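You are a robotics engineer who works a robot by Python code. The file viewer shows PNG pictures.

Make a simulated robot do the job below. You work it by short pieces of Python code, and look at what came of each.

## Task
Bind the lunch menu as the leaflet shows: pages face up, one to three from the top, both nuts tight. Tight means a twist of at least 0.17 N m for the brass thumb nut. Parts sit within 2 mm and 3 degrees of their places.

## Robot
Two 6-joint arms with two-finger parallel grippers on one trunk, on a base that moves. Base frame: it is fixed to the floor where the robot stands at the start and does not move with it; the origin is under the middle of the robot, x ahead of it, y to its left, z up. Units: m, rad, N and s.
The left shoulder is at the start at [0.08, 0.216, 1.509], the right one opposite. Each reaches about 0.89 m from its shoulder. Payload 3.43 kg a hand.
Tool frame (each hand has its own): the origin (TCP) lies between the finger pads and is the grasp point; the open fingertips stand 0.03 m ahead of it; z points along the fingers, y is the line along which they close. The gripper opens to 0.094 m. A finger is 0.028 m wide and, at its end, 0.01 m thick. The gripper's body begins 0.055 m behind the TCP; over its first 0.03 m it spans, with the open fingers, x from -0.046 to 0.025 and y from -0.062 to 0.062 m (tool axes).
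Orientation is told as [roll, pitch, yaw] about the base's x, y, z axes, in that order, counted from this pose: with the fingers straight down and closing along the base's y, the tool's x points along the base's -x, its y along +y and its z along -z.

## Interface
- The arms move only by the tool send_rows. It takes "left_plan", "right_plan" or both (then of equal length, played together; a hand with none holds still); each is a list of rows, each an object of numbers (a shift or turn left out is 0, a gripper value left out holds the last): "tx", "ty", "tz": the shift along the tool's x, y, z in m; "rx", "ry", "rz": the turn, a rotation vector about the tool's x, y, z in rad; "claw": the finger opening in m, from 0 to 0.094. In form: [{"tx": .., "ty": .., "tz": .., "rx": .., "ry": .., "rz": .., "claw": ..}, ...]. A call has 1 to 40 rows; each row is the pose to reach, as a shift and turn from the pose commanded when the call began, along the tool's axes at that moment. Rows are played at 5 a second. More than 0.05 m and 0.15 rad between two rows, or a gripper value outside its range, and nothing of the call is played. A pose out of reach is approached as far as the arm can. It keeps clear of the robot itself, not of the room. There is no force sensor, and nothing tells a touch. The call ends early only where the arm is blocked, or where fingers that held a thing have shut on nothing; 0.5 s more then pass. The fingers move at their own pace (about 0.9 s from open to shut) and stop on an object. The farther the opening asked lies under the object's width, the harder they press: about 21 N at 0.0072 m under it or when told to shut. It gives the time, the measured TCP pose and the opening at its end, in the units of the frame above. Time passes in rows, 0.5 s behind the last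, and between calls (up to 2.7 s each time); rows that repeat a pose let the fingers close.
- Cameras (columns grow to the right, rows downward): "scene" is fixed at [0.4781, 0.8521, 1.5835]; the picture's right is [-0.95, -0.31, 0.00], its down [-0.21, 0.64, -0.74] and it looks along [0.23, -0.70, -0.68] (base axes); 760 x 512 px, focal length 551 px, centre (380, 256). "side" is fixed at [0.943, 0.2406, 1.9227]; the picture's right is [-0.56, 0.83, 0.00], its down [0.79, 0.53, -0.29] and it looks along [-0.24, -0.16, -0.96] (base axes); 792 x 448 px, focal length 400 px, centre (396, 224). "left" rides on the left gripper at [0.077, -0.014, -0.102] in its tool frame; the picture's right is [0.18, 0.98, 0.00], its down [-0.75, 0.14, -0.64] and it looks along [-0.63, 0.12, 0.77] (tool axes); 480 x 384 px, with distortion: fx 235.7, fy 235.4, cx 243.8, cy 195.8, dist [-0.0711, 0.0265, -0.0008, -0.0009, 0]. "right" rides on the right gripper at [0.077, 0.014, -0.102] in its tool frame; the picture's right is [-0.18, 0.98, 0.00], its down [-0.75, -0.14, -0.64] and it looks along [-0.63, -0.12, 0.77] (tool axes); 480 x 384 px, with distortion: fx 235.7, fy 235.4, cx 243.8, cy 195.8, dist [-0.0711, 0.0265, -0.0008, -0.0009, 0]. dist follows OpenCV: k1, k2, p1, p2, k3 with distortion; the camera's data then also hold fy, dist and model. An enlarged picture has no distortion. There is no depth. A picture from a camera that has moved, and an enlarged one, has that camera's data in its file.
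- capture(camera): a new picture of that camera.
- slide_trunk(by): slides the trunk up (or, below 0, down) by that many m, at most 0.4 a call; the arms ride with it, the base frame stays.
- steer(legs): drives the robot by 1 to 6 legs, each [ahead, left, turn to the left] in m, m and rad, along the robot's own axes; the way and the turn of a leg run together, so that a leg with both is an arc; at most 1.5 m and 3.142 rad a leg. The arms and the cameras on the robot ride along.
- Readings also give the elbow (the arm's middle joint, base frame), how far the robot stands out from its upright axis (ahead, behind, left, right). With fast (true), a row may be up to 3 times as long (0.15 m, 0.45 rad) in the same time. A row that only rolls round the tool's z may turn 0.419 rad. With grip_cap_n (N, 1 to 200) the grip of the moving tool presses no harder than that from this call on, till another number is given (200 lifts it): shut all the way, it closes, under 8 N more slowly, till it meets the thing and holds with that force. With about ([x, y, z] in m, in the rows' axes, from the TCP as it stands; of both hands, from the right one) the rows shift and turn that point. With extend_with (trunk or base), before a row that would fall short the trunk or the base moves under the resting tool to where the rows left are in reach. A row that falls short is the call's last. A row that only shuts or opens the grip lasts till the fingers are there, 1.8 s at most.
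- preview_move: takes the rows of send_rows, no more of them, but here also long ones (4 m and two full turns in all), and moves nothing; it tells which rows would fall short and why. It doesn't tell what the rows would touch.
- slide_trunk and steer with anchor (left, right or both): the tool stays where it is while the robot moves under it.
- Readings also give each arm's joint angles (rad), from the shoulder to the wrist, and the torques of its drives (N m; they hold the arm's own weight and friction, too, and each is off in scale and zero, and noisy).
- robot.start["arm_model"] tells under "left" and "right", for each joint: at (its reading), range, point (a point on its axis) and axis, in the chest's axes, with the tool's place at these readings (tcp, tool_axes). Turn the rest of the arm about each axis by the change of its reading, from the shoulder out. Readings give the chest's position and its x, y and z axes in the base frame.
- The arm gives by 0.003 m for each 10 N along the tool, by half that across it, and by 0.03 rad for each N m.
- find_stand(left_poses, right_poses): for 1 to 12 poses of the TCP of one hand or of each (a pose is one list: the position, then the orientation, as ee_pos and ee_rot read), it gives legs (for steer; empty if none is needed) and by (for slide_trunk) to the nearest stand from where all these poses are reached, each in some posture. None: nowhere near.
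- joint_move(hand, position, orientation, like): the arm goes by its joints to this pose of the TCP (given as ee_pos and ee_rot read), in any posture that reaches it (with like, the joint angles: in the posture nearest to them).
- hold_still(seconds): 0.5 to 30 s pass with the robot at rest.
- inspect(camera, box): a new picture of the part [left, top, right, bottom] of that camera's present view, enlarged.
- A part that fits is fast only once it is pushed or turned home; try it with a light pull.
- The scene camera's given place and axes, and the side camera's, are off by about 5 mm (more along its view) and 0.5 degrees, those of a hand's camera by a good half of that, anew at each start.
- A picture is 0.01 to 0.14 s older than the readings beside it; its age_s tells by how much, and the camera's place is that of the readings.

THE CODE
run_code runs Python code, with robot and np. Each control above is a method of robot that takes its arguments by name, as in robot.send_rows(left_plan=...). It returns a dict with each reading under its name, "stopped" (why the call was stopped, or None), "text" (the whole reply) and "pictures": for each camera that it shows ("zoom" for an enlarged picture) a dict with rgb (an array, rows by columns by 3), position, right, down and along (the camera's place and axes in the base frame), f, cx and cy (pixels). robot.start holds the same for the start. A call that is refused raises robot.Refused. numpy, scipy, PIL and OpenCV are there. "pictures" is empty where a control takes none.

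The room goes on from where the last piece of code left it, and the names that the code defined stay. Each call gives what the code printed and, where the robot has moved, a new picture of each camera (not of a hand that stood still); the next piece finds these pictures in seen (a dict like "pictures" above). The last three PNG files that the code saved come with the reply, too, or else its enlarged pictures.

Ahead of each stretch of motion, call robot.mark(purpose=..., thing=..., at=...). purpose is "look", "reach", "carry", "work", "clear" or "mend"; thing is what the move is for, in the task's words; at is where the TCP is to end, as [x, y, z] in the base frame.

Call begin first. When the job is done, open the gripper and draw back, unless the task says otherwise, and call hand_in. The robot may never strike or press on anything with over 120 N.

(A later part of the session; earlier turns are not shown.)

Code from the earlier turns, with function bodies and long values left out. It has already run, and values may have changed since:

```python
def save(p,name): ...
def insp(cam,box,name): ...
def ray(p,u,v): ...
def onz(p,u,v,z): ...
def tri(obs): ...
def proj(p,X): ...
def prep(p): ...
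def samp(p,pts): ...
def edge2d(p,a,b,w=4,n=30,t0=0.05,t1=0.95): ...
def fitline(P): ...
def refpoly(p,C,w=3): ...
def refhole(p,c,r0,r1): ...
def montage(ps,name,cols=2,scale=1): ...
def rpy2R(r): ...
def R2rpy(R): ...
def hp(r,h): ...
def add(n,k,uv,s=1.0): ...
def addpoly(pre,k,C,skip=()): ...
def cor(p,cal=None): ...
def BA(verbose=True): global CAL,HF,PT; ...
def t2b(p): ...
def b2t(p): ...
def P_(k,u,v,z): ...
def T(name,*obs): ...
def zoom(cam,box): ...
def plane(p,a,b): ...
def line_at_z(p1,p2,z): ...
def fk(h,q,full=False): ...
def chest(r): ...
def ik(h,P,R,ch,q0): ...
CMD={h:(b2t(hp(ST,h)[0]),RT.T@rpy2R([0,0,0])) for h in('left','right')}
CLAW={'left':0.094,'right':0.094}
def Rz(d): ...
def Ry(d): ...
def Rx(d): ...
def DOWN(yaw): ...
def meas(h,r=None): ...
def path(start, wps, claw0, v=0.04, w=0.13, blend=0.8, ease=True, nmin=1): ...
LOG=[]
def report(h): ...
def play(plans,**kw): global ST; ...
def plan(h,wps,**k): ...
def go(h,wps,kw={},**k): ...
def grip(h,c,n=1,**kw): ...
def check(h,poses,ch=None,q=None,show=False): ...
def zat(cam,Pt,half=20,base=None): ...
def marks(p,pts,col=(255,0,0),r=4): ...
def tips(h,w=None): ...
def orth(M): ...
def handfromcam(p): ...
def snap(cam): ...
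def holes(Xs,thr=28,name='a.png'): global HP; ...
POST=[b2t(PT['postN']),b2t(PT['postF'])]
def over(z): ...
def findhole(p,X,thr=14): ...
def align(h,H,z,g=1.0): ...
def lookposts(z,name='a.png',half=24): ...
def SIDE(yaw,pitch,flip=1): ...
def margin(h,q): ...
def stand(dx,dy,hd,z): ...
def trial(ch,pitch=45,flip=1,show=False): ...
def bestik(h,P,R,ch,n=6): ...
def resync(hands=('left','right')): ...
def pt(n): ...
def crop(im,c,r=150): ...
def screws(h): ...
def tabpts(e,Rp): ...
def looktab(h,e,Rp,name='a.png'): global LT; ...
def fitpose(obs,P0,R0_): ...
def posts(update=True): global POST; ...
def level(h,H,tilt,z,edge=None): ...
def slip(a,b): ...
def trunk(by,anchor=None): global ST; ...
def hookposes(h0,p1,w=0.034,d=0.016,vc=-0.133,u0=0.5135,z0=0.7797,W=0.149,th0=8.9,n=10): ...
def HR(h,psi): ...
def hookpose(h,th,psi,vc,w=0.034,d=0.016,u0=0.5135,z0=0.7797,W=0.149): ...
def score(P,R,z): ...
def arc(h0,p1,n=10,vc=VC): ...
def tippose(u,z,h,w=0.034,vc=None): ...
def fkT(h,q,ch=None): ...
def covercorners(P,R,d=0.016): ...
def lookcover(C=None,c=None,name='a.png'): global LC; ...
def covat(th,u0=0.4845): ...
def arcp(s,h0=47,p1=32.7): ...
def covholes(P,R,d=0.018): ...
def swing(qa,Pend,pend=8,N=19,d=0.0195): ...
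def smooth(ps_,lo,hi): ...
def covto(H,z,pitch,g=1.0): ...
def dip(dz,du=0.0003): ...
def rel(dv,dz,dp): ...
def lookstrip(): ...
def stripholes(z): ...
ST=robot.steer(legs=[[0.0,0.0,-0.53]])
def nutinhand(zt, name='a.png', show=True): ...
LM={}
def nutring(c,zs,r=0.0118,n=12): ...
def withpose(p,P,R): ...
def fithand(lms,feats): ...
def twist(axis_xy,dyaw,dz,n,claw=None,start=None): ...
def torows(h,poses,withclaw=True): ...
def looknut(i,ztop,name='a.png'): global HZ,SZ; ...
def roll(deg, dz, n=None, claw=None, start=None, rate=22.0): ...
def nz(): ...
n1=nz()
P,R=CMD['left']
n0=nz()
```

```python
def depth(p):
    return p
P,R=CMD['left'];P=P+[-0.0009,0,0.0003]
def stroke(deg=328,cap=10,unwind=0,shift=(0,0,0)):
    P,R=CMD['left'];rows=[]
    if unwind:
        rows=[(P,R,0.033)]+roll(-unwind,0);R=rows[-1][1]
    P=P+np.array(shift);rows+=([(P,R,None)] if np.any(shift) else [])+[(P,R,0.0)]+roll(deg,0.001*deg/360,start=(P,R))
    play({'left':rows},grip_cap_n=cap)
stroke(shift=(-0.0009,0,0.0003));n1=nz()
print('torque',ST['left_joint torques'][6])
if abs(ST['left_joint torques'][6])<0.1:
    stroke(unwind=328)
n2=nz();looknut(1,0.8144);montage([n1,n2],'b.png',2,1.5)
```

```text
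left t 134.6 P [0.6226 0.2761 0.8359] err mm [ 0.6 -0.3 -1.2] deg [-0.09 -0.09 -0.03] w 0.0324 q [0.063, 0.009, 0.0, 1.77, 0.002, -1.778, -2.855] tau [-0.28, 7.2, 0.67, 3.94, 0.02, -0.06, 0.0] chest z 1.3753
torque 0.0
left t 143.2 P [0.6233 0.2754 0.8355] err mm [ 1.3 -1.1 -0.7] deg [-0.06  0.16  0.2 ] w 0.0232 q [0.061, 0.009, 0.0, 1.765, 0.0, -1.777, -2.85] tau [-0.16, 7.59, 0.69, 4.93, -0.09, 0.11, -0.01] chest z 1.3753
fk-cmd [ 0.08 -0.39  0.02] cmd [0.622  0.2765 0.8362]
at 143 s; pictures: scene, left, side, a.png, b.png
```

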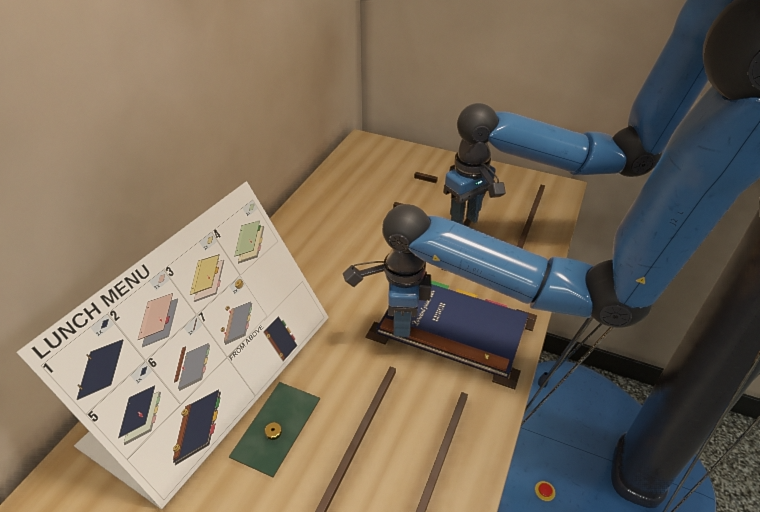

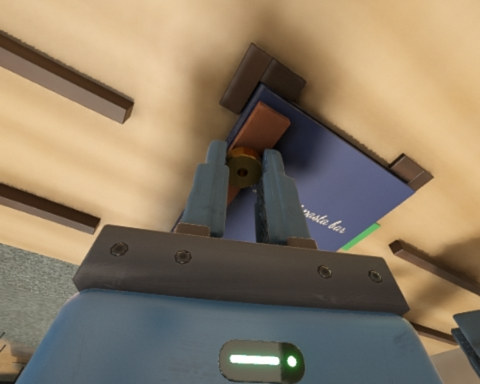

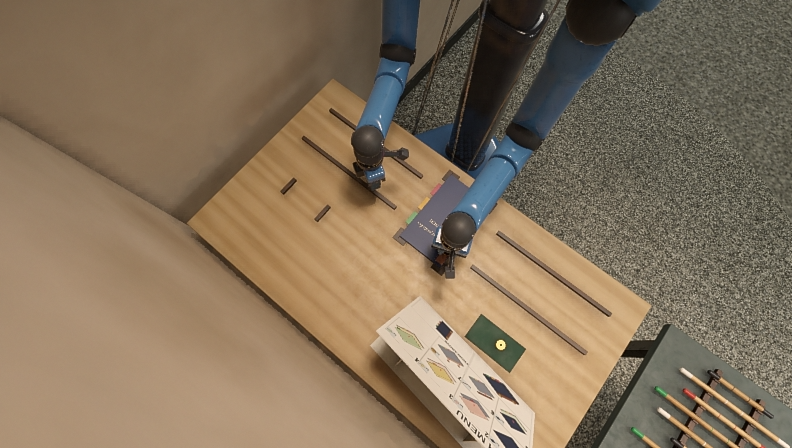

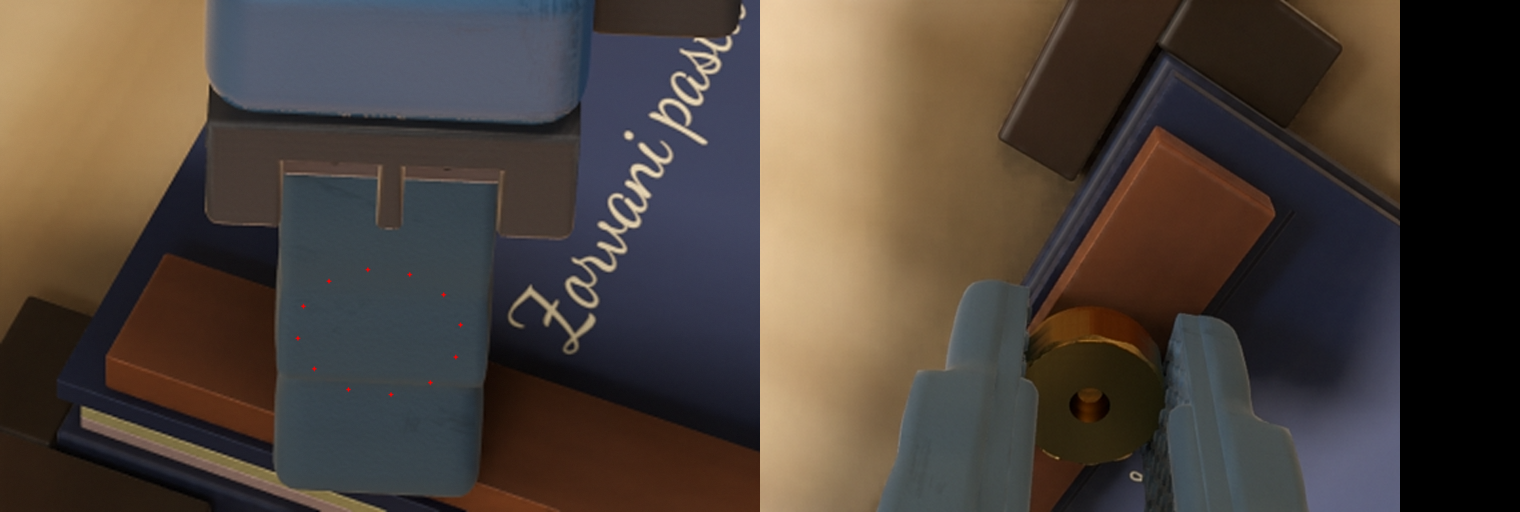

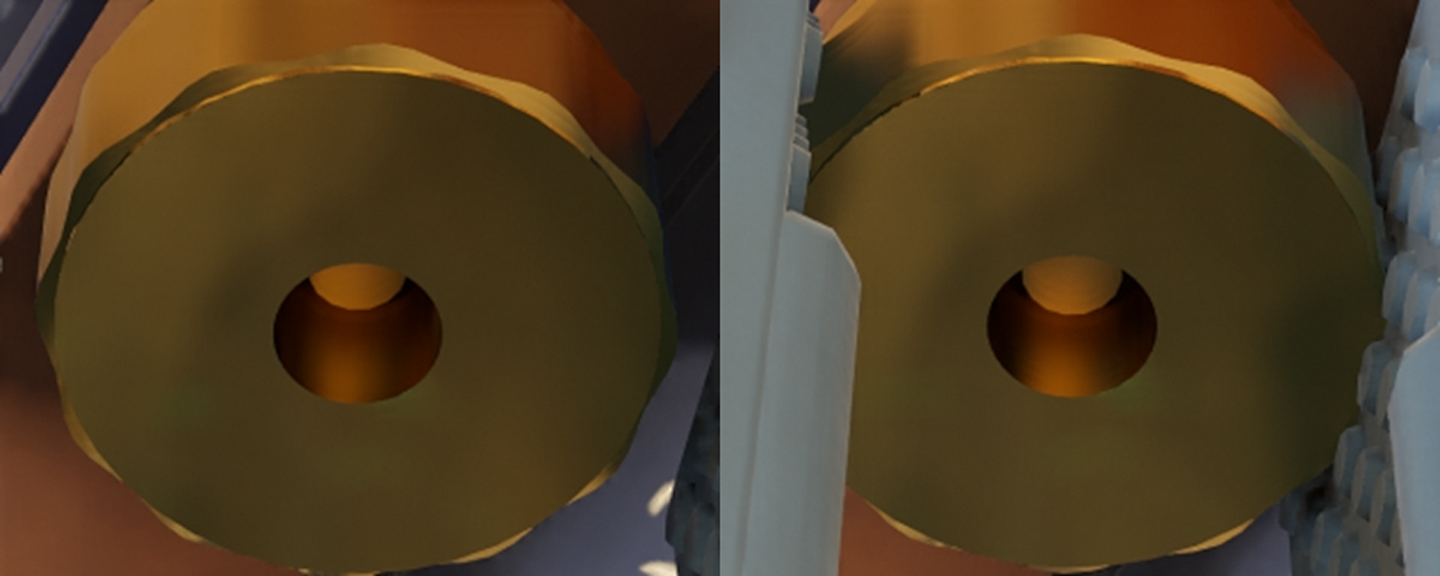

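```python
def play(plans,**kw):
    global ST
    n=max(len(p) for p in plans.values());plans={h:p+[p[-1]]*(n-len(p)) for h,p in plans.items()}
    for i in range(0,n,40):
        ST=robot.send_rows(**{h+'_plan':torows(h,p[i:i+40]) for h,p in plans.items()},**kw);LOG.append({k:v for k,v in ST.items() if k!='pictures'})
        if ST['stopped']:
            print('STOPPED',ST['stopped'],ST['text'])
            for h in plans: CMD[h]=meas(h);CLAW[h]=-1
            raise RuntimeError('stopped')
        for h,p in plans.items():
            e=p[i:i+40][-1];CMD[h]=(e[0],e[1])
            for r in p[i:i+40]:
                if r[2] is not None: CLAW[h]=r[2]
    for h in plans: report(h)
CLAW['left']=0.0
def stroke(deg=328,cap=10,unwind=0,up=0):
    P,R=CMD['left'];rows=[]
    if unwind:
        rows=[(P,R,0.033)]+roll(-unwind,-up);P,R=rows[-1][:2]
    rows+=[(P,R,0.0)]+roll(deg,0.001*deg/360,start=(P,R))
    play({'left':rows},grip_cap_n=cap)
stroke(unwind=328,up=0.0009);n3=nz();looknut(1,0.8144);montage([n2,n3],'b.png',2,1.5)
```

```text
left t 152.4 P [0.6236 0.2754 0.8352] err mm [ 1.5 -1.  -1. ] deg [-0.04  0.11 -0.14] w 0.0231 q [0.061, 0.01, 0.0, 1.763, 0.0, -1.777, -2.855] tau [0.58, 8.12, 0.5, 4.68, -0.02, 0.0, -0.03] chest z 1.3753
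fk-cmd [ 0.41 -0.42 -0.31] cmd [0.622  0.2765 0.8362]
at 152 s; pictures: scene, side, a.png, b.png
```

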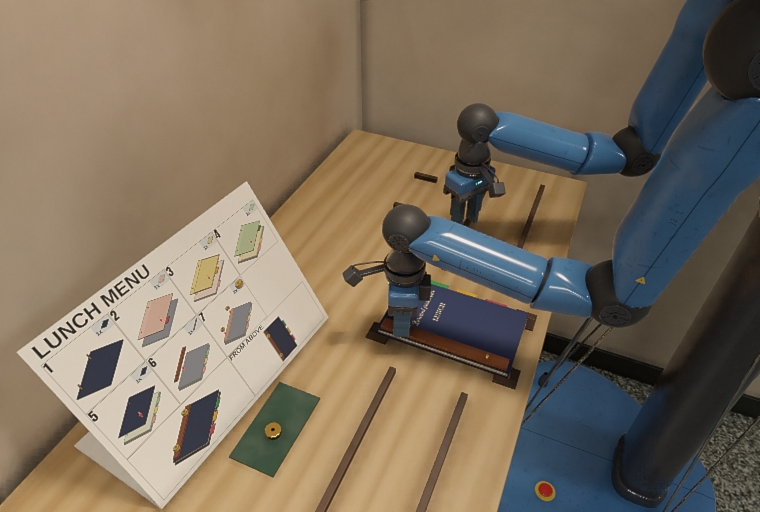

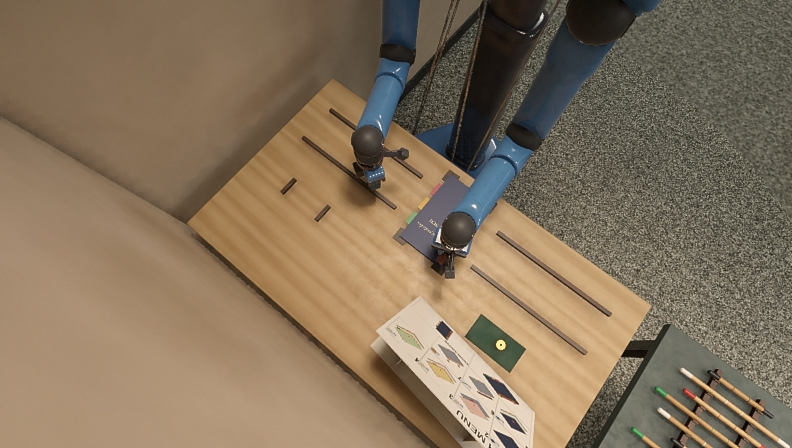

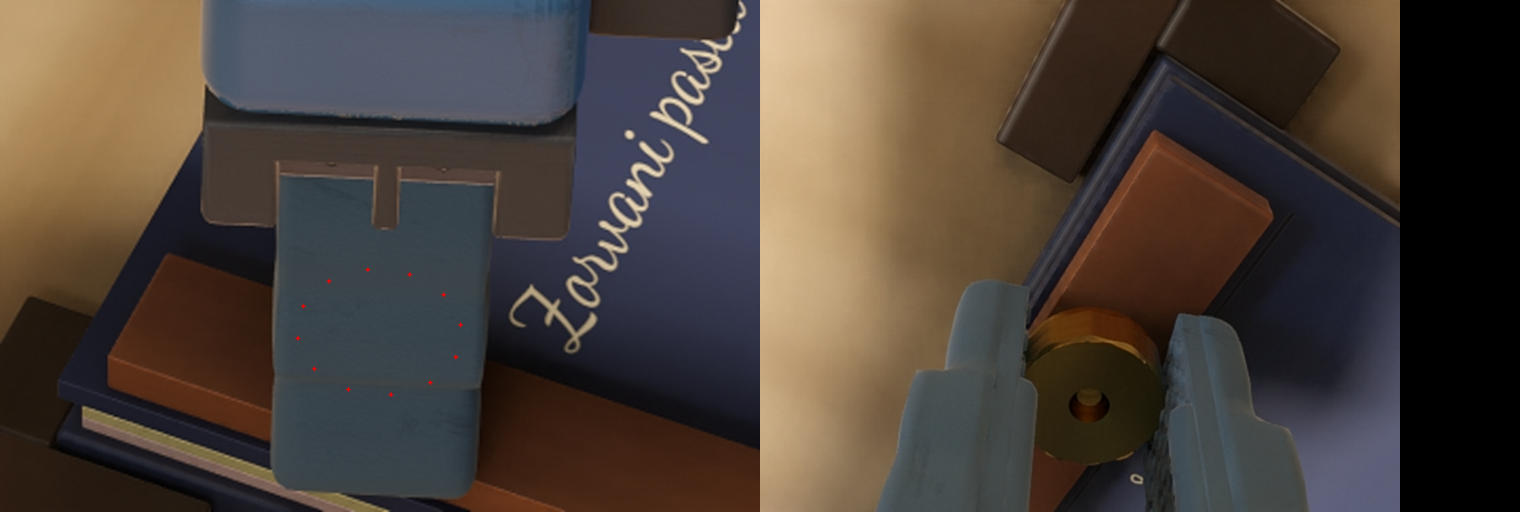

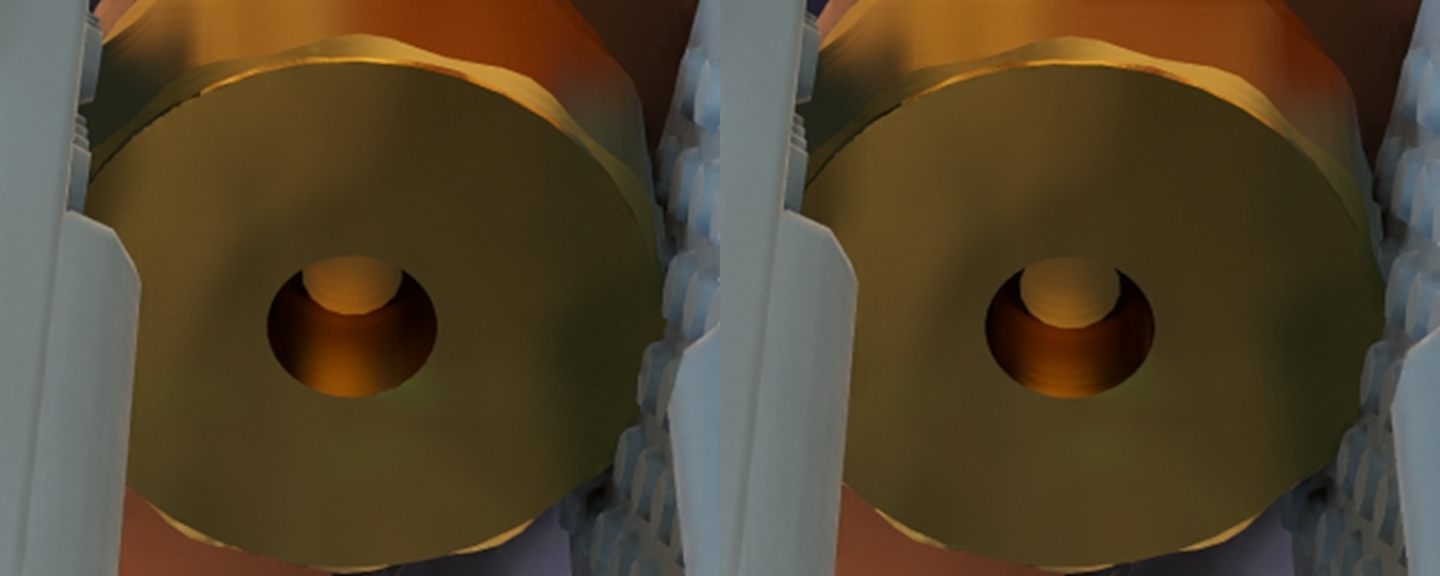

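```python
def regrip(unwind,up=0,cap=10):
    P,R=CMD['left'];rows=[(P,R,0.033)]+roll(-unwind,-up);P,R=rows[-1][:2]
    play({'left':rows+[(P,R,0.0)]},grip_cap_n=cap)
def turn(deg,**k):
    play({'left':roll(deg,0.001*deg/360,**k)});return ST['left_joint torques'][6]
stroke(110,unwind=328,up=0.0006);NS=[nz()];sv=zat('scene',np.r_[POST[1][:2],0.81],24)
for d in(109,109):
    if ST['left_joint torques'][6]<-0.09: break
    turn(d);NS.append(nz())
montage(NS,'b.png',3);montage([sv,zat('scene',np.r_[POST[1][:2],0.81],24)],'a.png')
```

```text
left t 160.0 P [0.6232 0.2767 0.8365] err mm [1.2 0.2 0. ] deg [ 0.04 -0.16 -0.02] w 0.0223 q [0.059, 0.009, 0.0, 1.768, -0.002, -1.775, 0.951] tau [0.47, 7.05, 0.63, 3.8, 0.17, -0.08, -0.07] chest z 1.3753
left t 161.5 P [0.6228 0.2762 0.8362] err mm [ 0.8 -0.3  0. ] deg [ 0.04  0.04 -0.22] w 0.0217 q [0.059, 0.009, 0.0, 1.766, -0.002, -1.775, -0.953] tau [-0.24, 6.97, 0.63, 3.9, -0.08, -0.32, 0.0] chest z 1.3753
left t 163.0 P [0.6229 0.2765 0.8362] err mm [ 0.8 -0.   0.3] deg [-0.11 -0.04 -0.14] w 0.0217 q [0.059, 0.007, 0.0, 1.766, 0.0, -1.775, -2.854] tau [0.4, 7.06, 0.87, 4.24, 0.01, 0.01, 0.02] chest z 1.3753
at 163 s; pictures: scene, side, b.png, a.png
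```

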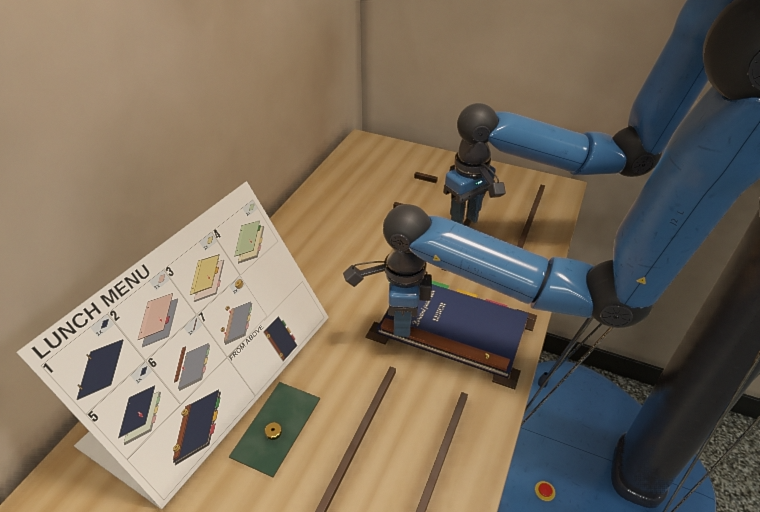

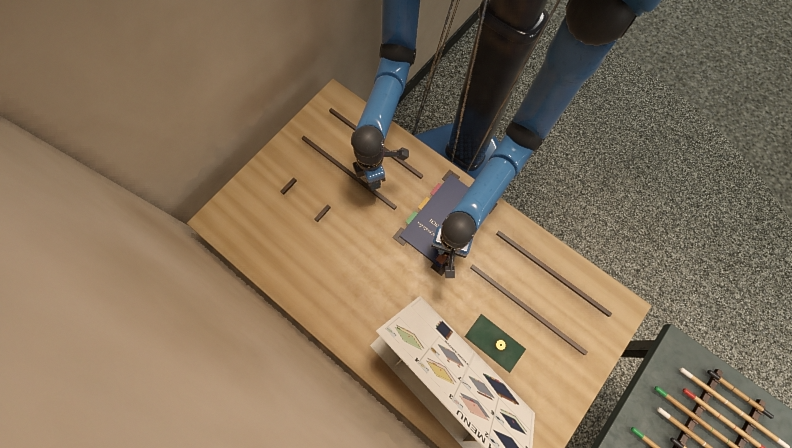

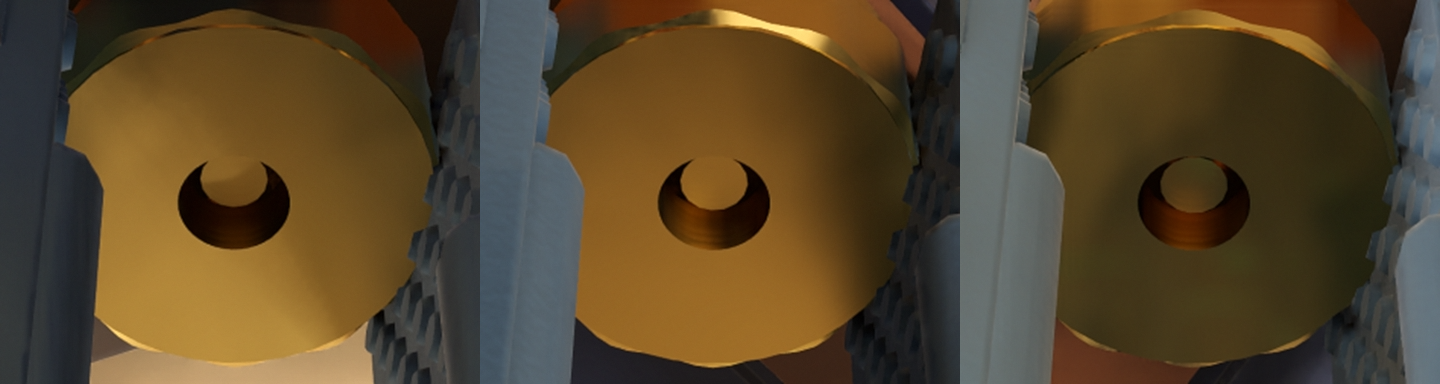

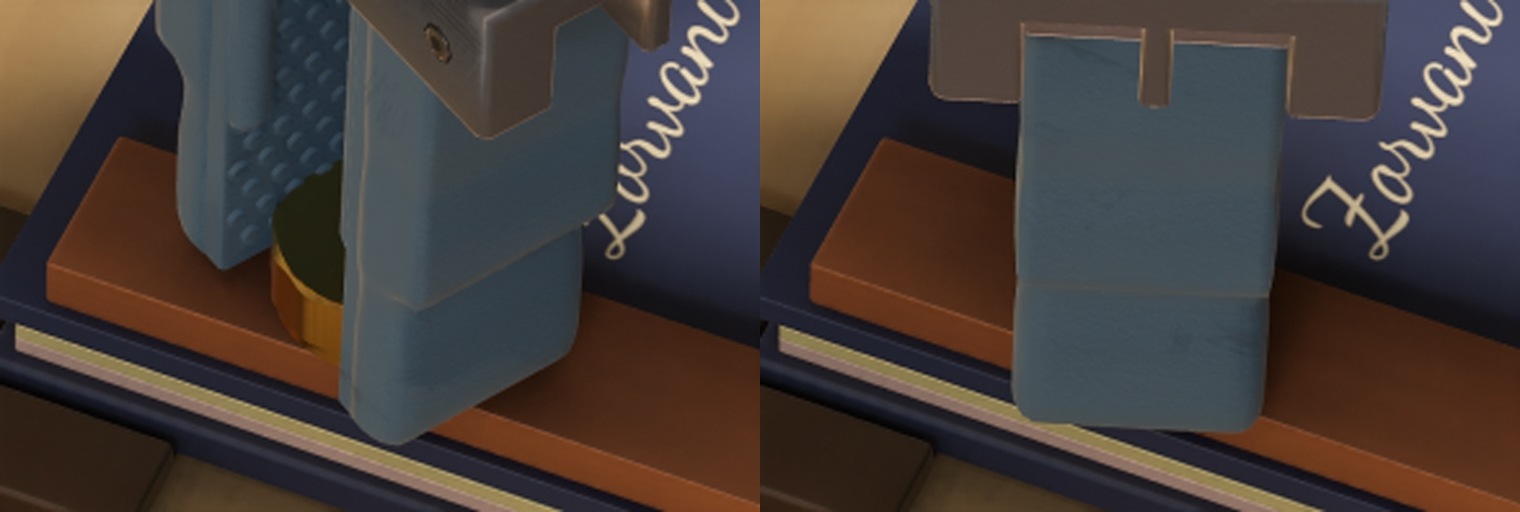

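```python
stroke(164,unwind=328,up=0.0002);NS=[nz()]
if ST['left_joint torques'][6]>-0.09: turn(164);NS.append(nz())
montage(NS,'b.png',3)
```

```text
left t 170.7 P [0.6231 0.2767 0.8358] err mm [1.1 0.2 0.2] deg [-0.1  -0.24  0.12] w 0.0233 q [0.061, 0.007, 0.0, 1.766, 0.0, -1.772, 0.014] tau [-0.51, 7.15, 0.41, 3.99, 0.01, -0.32, -0.04] chest z 1.3753
left t 173.2 P [0.6229 0.2767 0.8357] err mm [0.9 0.2 0.6] deg [ 0.02 -0.23 -0.03] w 0.022 q [0.061, 0.005, 0.0, 1.768, 0.0, -1.77, -2.852] tau [0.29, 6.86, 0.52, 4.52, 0.01, 0.07, -0.06] chest z 1.3753
at 173 s; pictures: scene, side, b.png
```

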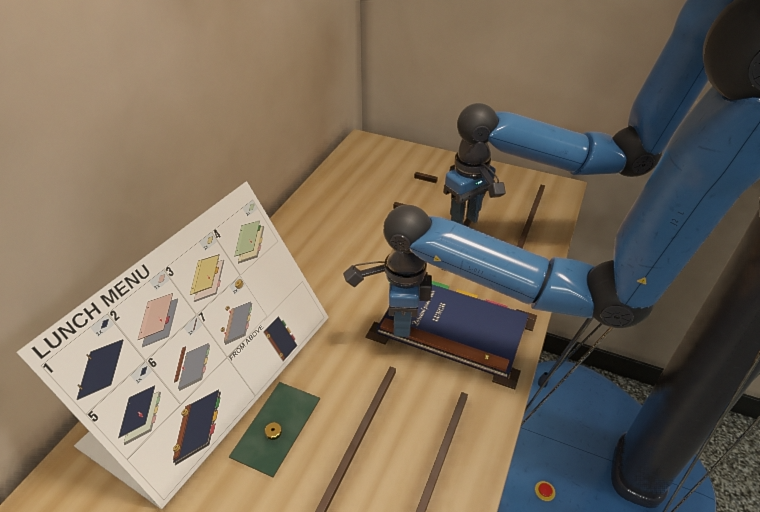

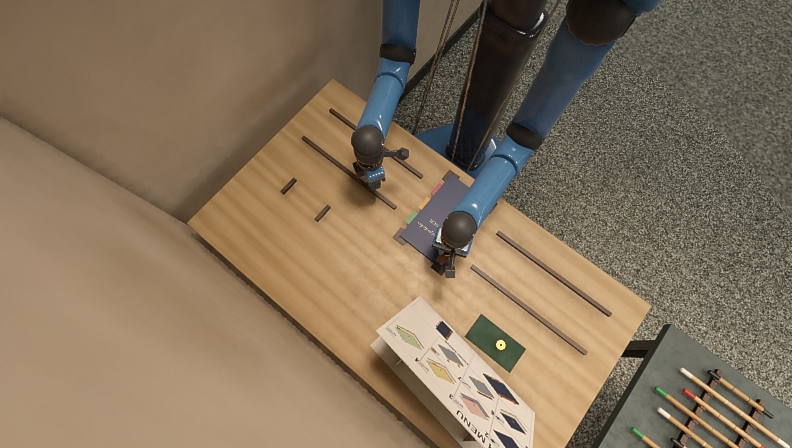

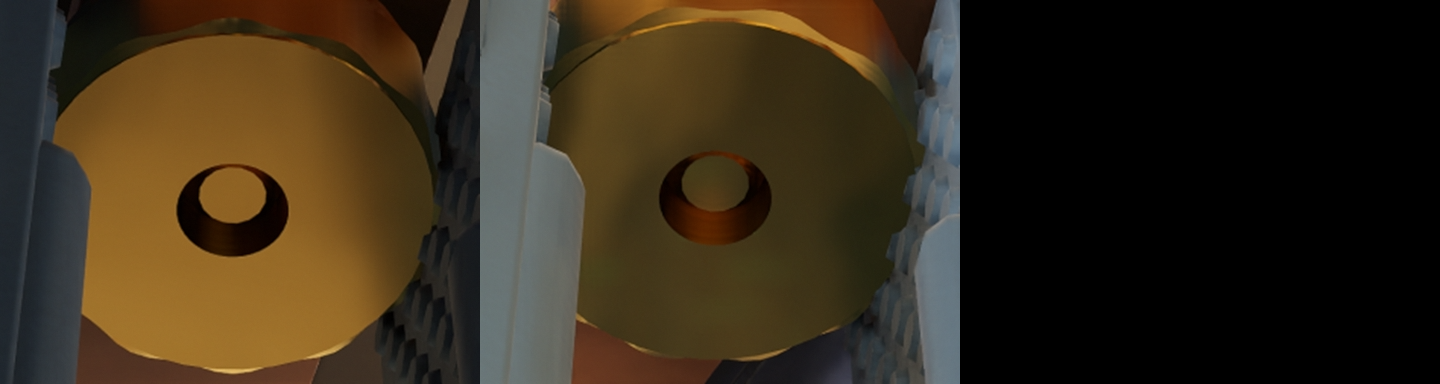

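```python
regrip(105,cap=200);NS=[nz()]
for d in(10,10,10):
    t=turn(d,n=2);NS.append(nz())
    if t<-0.3: break
montage(NS,'b.png',4)
```

```text
left t 176.2 P [0.6222 0.2755 0.8331] err mm [ 0.1 -1.  -2. ] deg [ 0.13 -0.19  0.17] w 0.023 q [0.059, 0.005, 0.0, 1.765, -0.002, -1.768, -1.016] tau [0.49, 7.1, 0.58, 3.85, 0.16, -0.38, -0.04] chest z 1.3753
left t 177.0 P [0.6223 0.2753 0.8331] err mm [ 0.3 -1.2 -2. ] deg [ 0.    0.13 -0.03] w 0.0219 q [0.058, 0.007, 0.0, 1.763, -0.002, -1.77, -1.194] tau [-1.42, 7.78, 0.63, 4.54, 0.39, -0.01, 0.05] chest z 1.3753
left t 177.7 P [0.6224 0.2765 0.8343] err mm [ 0.3  0.  -0.8] deg [0.08 0.14 0.63] w 0.0216 q [0.059, 0.009, 0.0, 1.761, -0.002, -1.77, -1.356] tau [-0.16, 8.2, 0.61, 4.68, 0.0, -0.16, -0.23] chest z 1.3753
left t 178.5 P [0.6223 0.2766 0.8343] err mm [ 0.2  0.1 -0.8] deg [0.   0.   0.66] w 0.0217 q [0.059, 0.009, 0.0, 1.761, 0.0, -1.772, -1.531] tau [0.1, 8.07, 0.7, 4.62, -0.03, 0.0, -0.29] chest z 1.3753
at 178 s; pictures: scene, left, side, b.png
```

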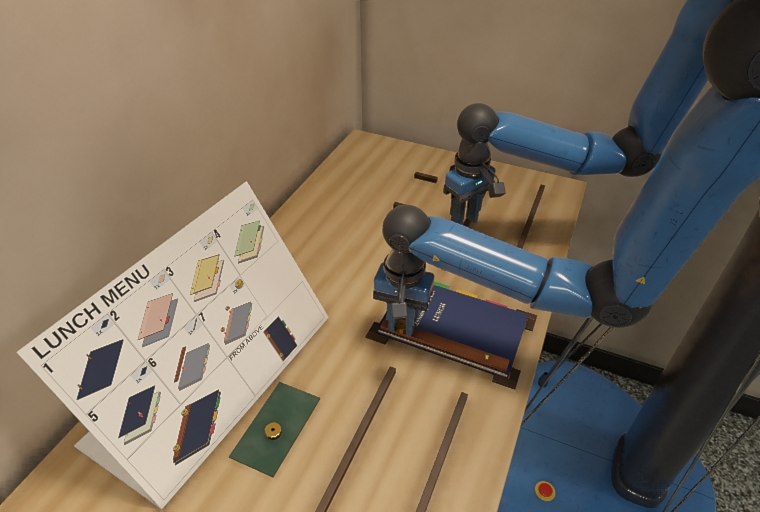

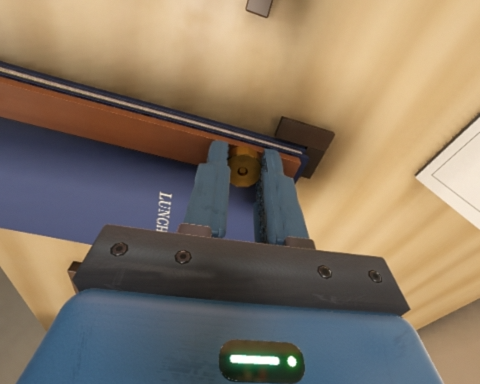

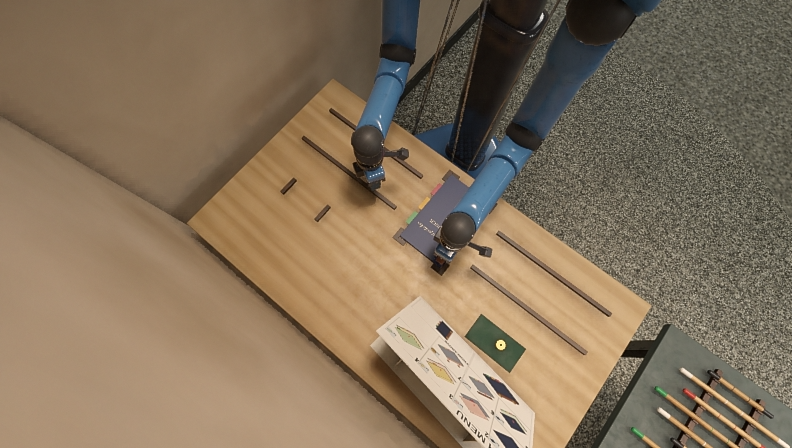

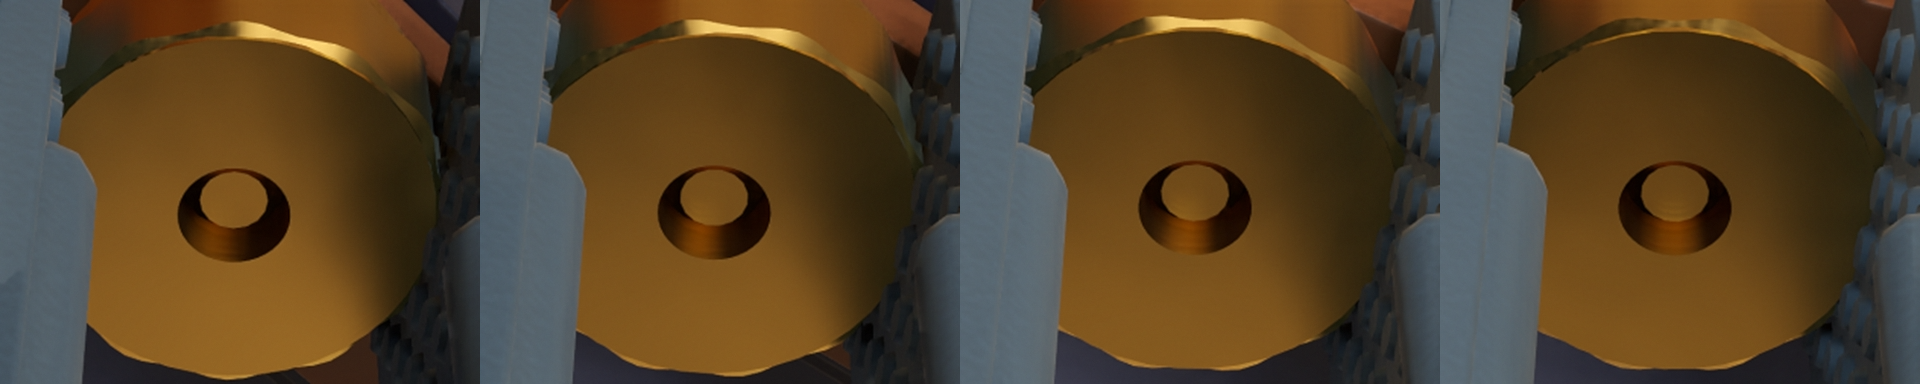

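```python
CMD['left']=(CMD['left'][0]+[0.0003,0,-0.0003],CMD['left'][1])
GN=np.r_[pt('nB')[:2],0.8158];P,R=CMD['left']
robot.mark(purpose='clear',thing='first brass thumb nut',at=list(t2b(P+[0,0,0.025])))
play({'left':[(P,R,0.04)]})
robot.mark(purpose='reach',thing='second brass thumb nut',at=list(t2b(GN)))
pl=plan('left',[(P+[0,0,0.024],None,None,0.015),(GN+[-0.003,-0.003,0.04],DOWN(75),None),(GN+[0,0,0.017],None,None,0.015)],w=0.145);check('left',pl+[(GN,DOWN(75))])
play({'left':pl})
L=nutinhand(CMD['left'][0][2]-0.7934)
```

```text
left t 179.2 P [0.6237 0.2766 0.8361] err mm [1.3 0.2 1.3] deg [0.04 0.18 0.26] w 0.0395 q [0.059, 0.01, 0.0, 1.761, 0.0, -1.773, -1.539] tau [0.37, 6.91, 0.53, 4.08, 0.01, -0.26, -0.04] chest z 1.3753
26 rows; max err mm 0.0 qmin [ 0.06  0.01  0.    0.8  -0.   -1.84 -1.55] qmax [ 0.55  0.62  0.    1.82 -0.   -1.43  0.76]
left t 184.5 P [0.7332 0.5425 0.8323] err mm [-0.5 -0.4 -0.5] deg [ 0.12 -0.21  0.11] w 0.0395 q [0.55, 0.602, 0.0, 0.895, -0.002, -1.494, 0.759] tau [-0.02, 13.06, 0.51, 4.42, -0.01, -0.34, 0.0] chest z 1.3753
nut in hand mm [-0.94  0.54 39.4 ] px [230.3601 205.5   ]
at 185 s; pictures: scene, left, side, a.png
```

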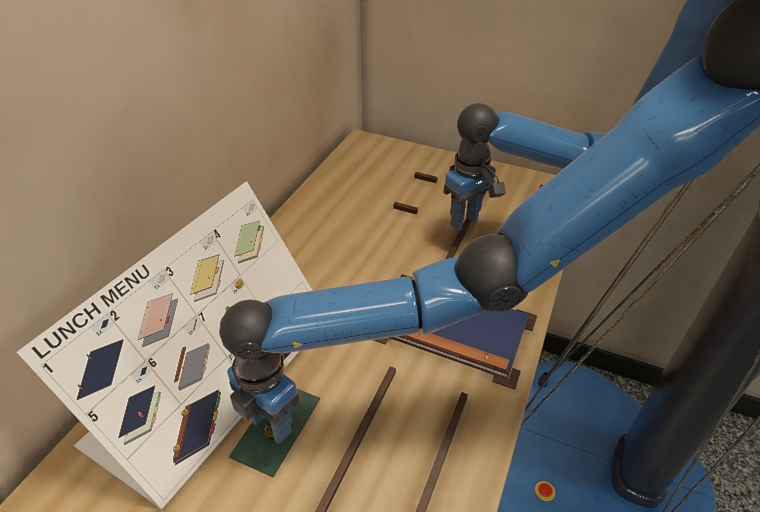

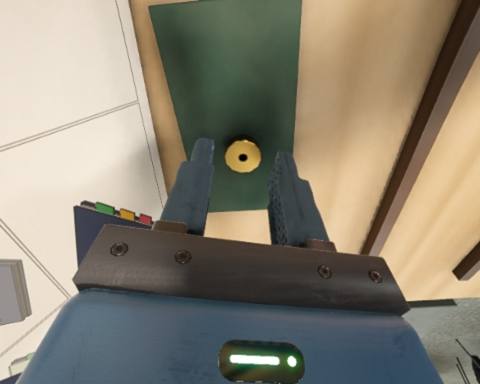

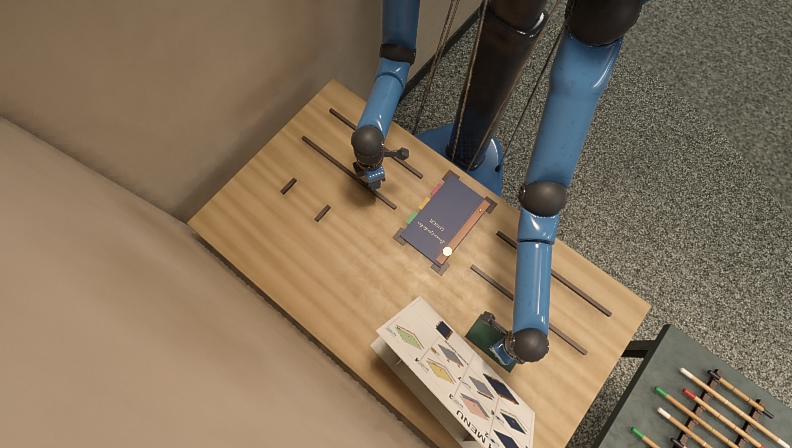

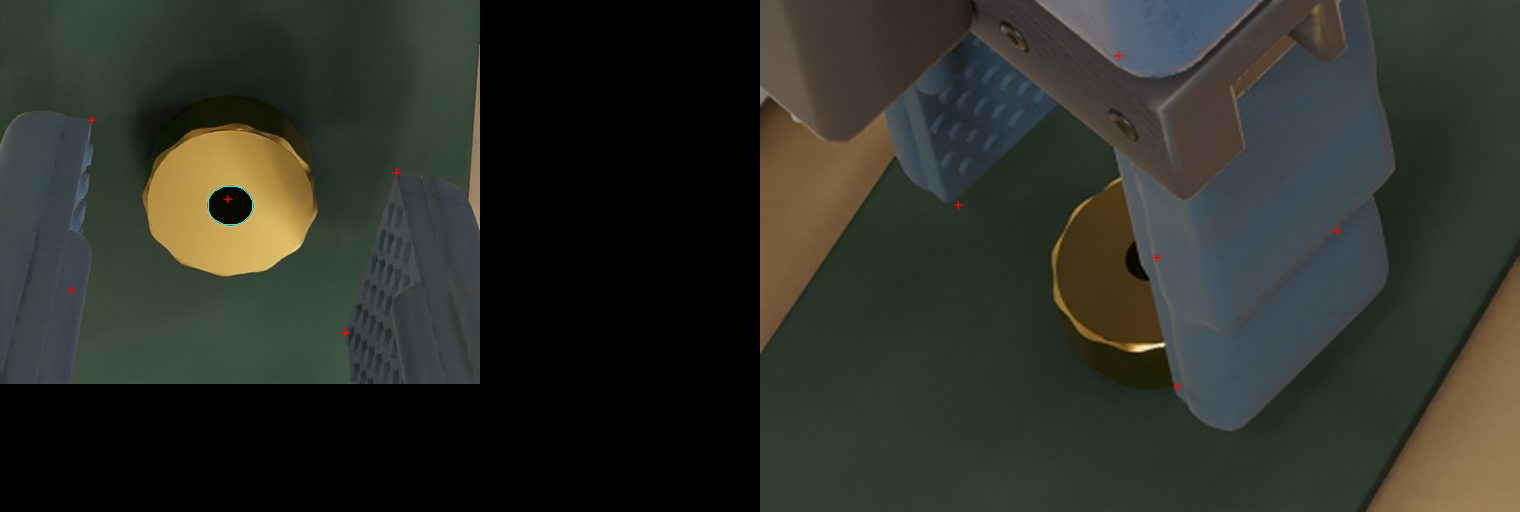

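```python
G=GN+[0.0002,0.0005,0.0003]
play({'left':plan('left',[(G,None,None,0.007)])+[(G,DOWN(75),0.0)]})
L=nutinhand(0.0222)
PO=posts(False)
a=zat('scene',[0.435,0.276,0.80],24);c=zat('side',[0.435,0.276,0.80],22)
LMN={'sNL':np.array([0.4252,0.2863,0.802]),'sNR':np.array([0.4252,0.2650,0.802])}
montage([marks(a,list(LMN.values())+[POST[0]]),marks(c,list(LMN.values())+[POST[0]])],'b.png')
```

```text
left t 186.5 P [0.7328 0.5431 0.8163] err mm [-1.  -0.2  0.2] deg [ 0.12 -0.21 -0.  ] w 0.0216 q [0.55, 0.616, 0.0, 0.819, -0.002, -1.431, 0.759] tau [0.46, 13.95, 0.54, 4.03, 0.05, -0.28, -0.01] chest z 1.3753
nut in hand mm [-0.78  0.06 22.2 ] px [226.7663 270.36  ]
postN scene 0.99 [0.81 0.53 0.  ]
postN side 0.99 [0.84 0.59 0.  ]
postF scene 0.11 [-0.16  3.03  0.  ]
postF side 0.97 [ 0.91 -0.67  0.  ]
at 187 s; pictures: scene, left, side, a.png, b.png
```

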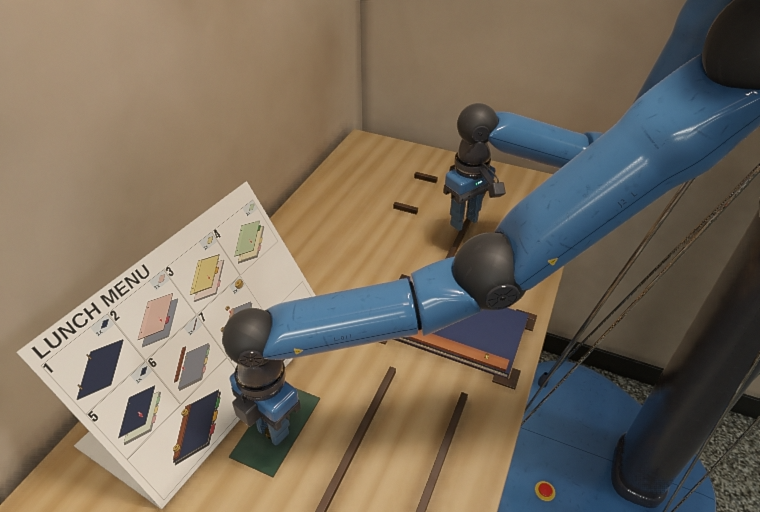

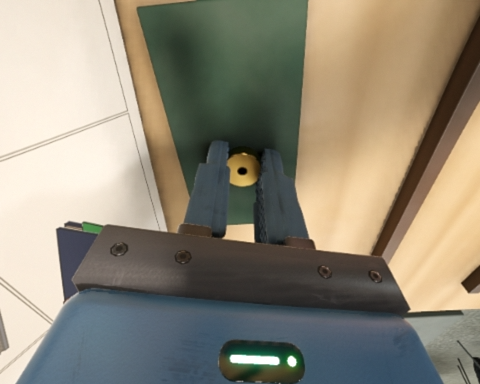

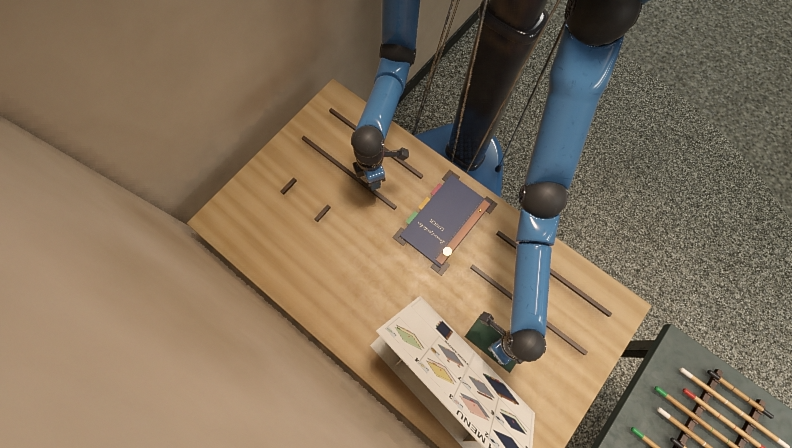

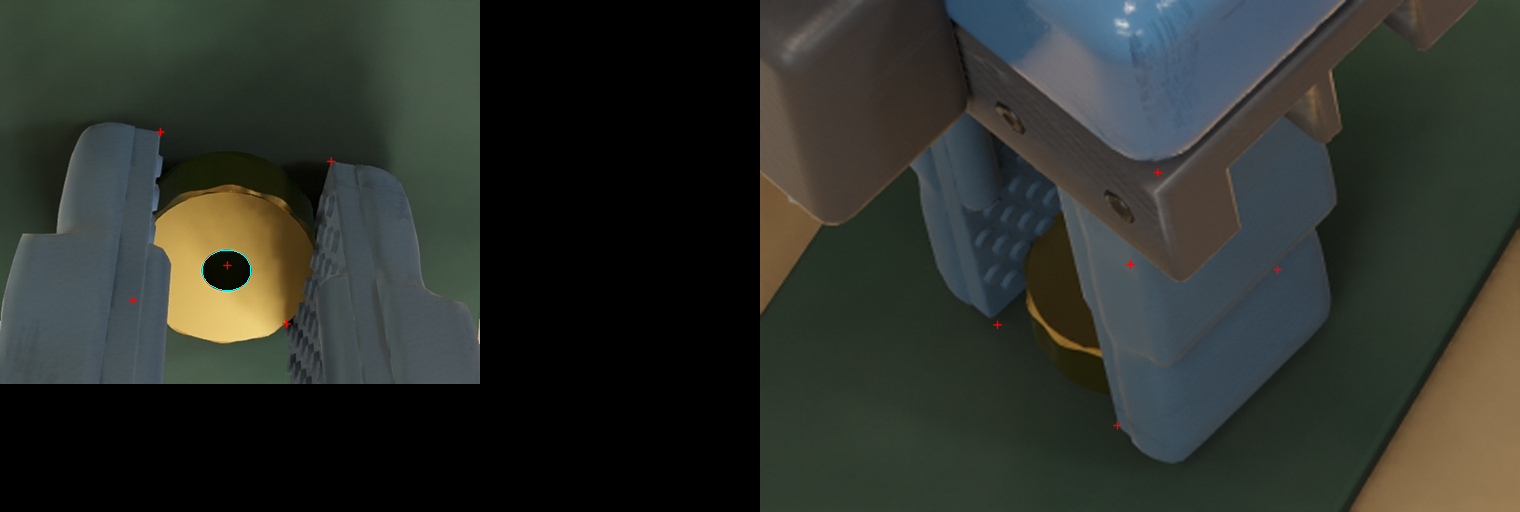

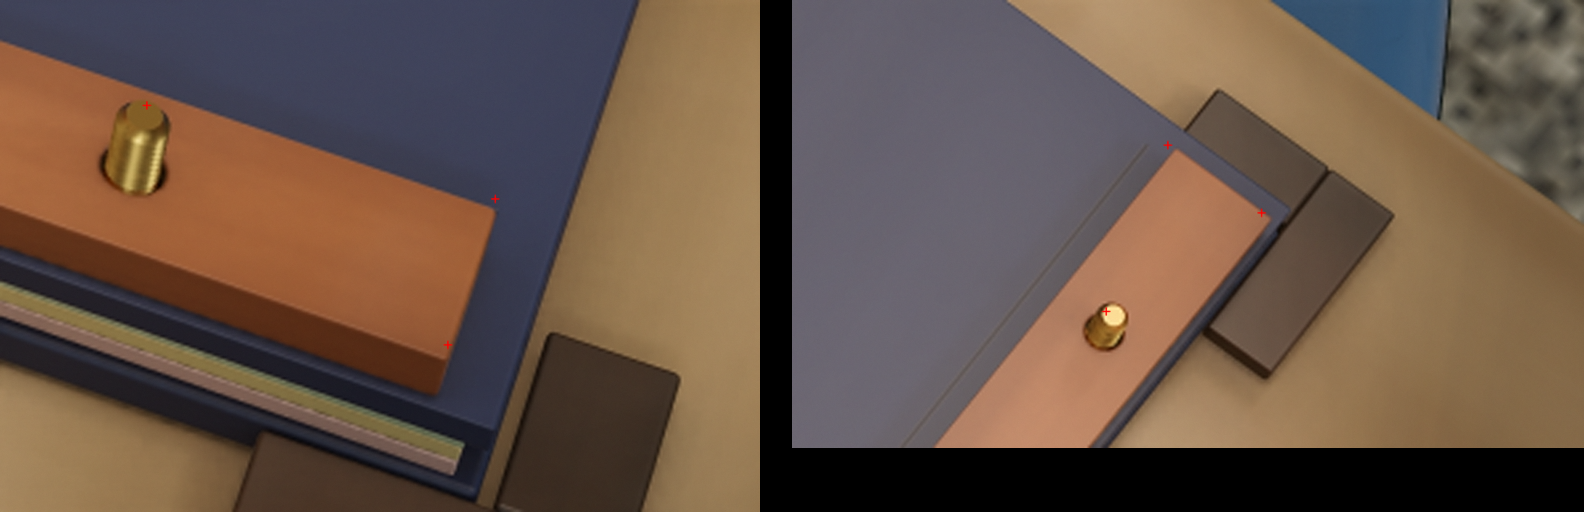

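```python
POST=PO;LM['sNL']=T('sNL',(a,445,357),(c,1270-792,217));LM['sNR']=T('sNR',(a,495,209),(c,1177-792,149))
robot.mark(purpose='carry',thing='second brass thumb nut',at=list(t2b(np.r_[POST[0][:2],0.8385])))
LN=np.array([-0.0006,0,0.0222]);R=DOWN(171);Pn=np.r_[POST[0][:2],0.8250]-R@LN+[-0.0002,0.0006,0];P=CMD['left'][0]
pl=plan('left',[(P+[-0.004,-0.004,0.03],DOWN(78),None,0.02),(Pn+[0.004,0.004,0.012],R,None,0.035),(Pn+[0,0,0.003],None,None,0.008),(Pn,None,None,0.003)]);check('left',pl)
tx=robot.preview_move(left_plan=torows('left',pl[::2]+roll(328,0.014,start=(Pn,R))))['text'];print(tx)
if tx.startswith('every'):
    play({'left':pl})
    HZ=zoom('left',[180,0,300,200]);SZ=zat('scene',np.r_[POST[0][:2],0.83],30)
    P,R=CMD['left'];tc=[P+R@[sx*0.0136,sy*(0.0216/2+.0006),0.03] for sx in(1,-1) for sy in(1,-1)]
    montage([marks(SZ,tc+nutring(POST[0],[0.825]),r=2)],'a.png',1,2)
    dS=(POST[1]-POST[0])/0.16;dS[2]=0
    montage([marks(withpose(HZ,P,R),[LM[k]+dS*t for k in('sNL','sNR') for t in(0.055,0.08,0.11)]+[P+R@LN],r=2)],'b.png',1,2.5)
```

```text
sNL [0.425  0.288  0.8021] [0.1 0.1]
sNR [0.4249 0.2668 0.8025] [0. 0.]
19 rows; max err mm 0.0 qmin [ 0.12 -0.43  0.    0.85 -0.   -1.84  0.77] qmax [ 0.55  0.61  0.    2.21 -0.   -1.46  2.87]
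every row is in reach
left t 190.7 P [0.4628 0.2764 0.8468] err mm [-0.5 -1.3 -0.4] deg [-0.24 -0.02  0.03] w 0.0218 q [0.117, -0.436, 0.0, 2.187, 0.003, -1.751, 2.868] tau [0.61, 1.95, 0.62, 4.51, 0.01, -0.1, -0.04] chest z 1.3753
at 191 s; pictures: scene, left, side, a.png, b.png
```

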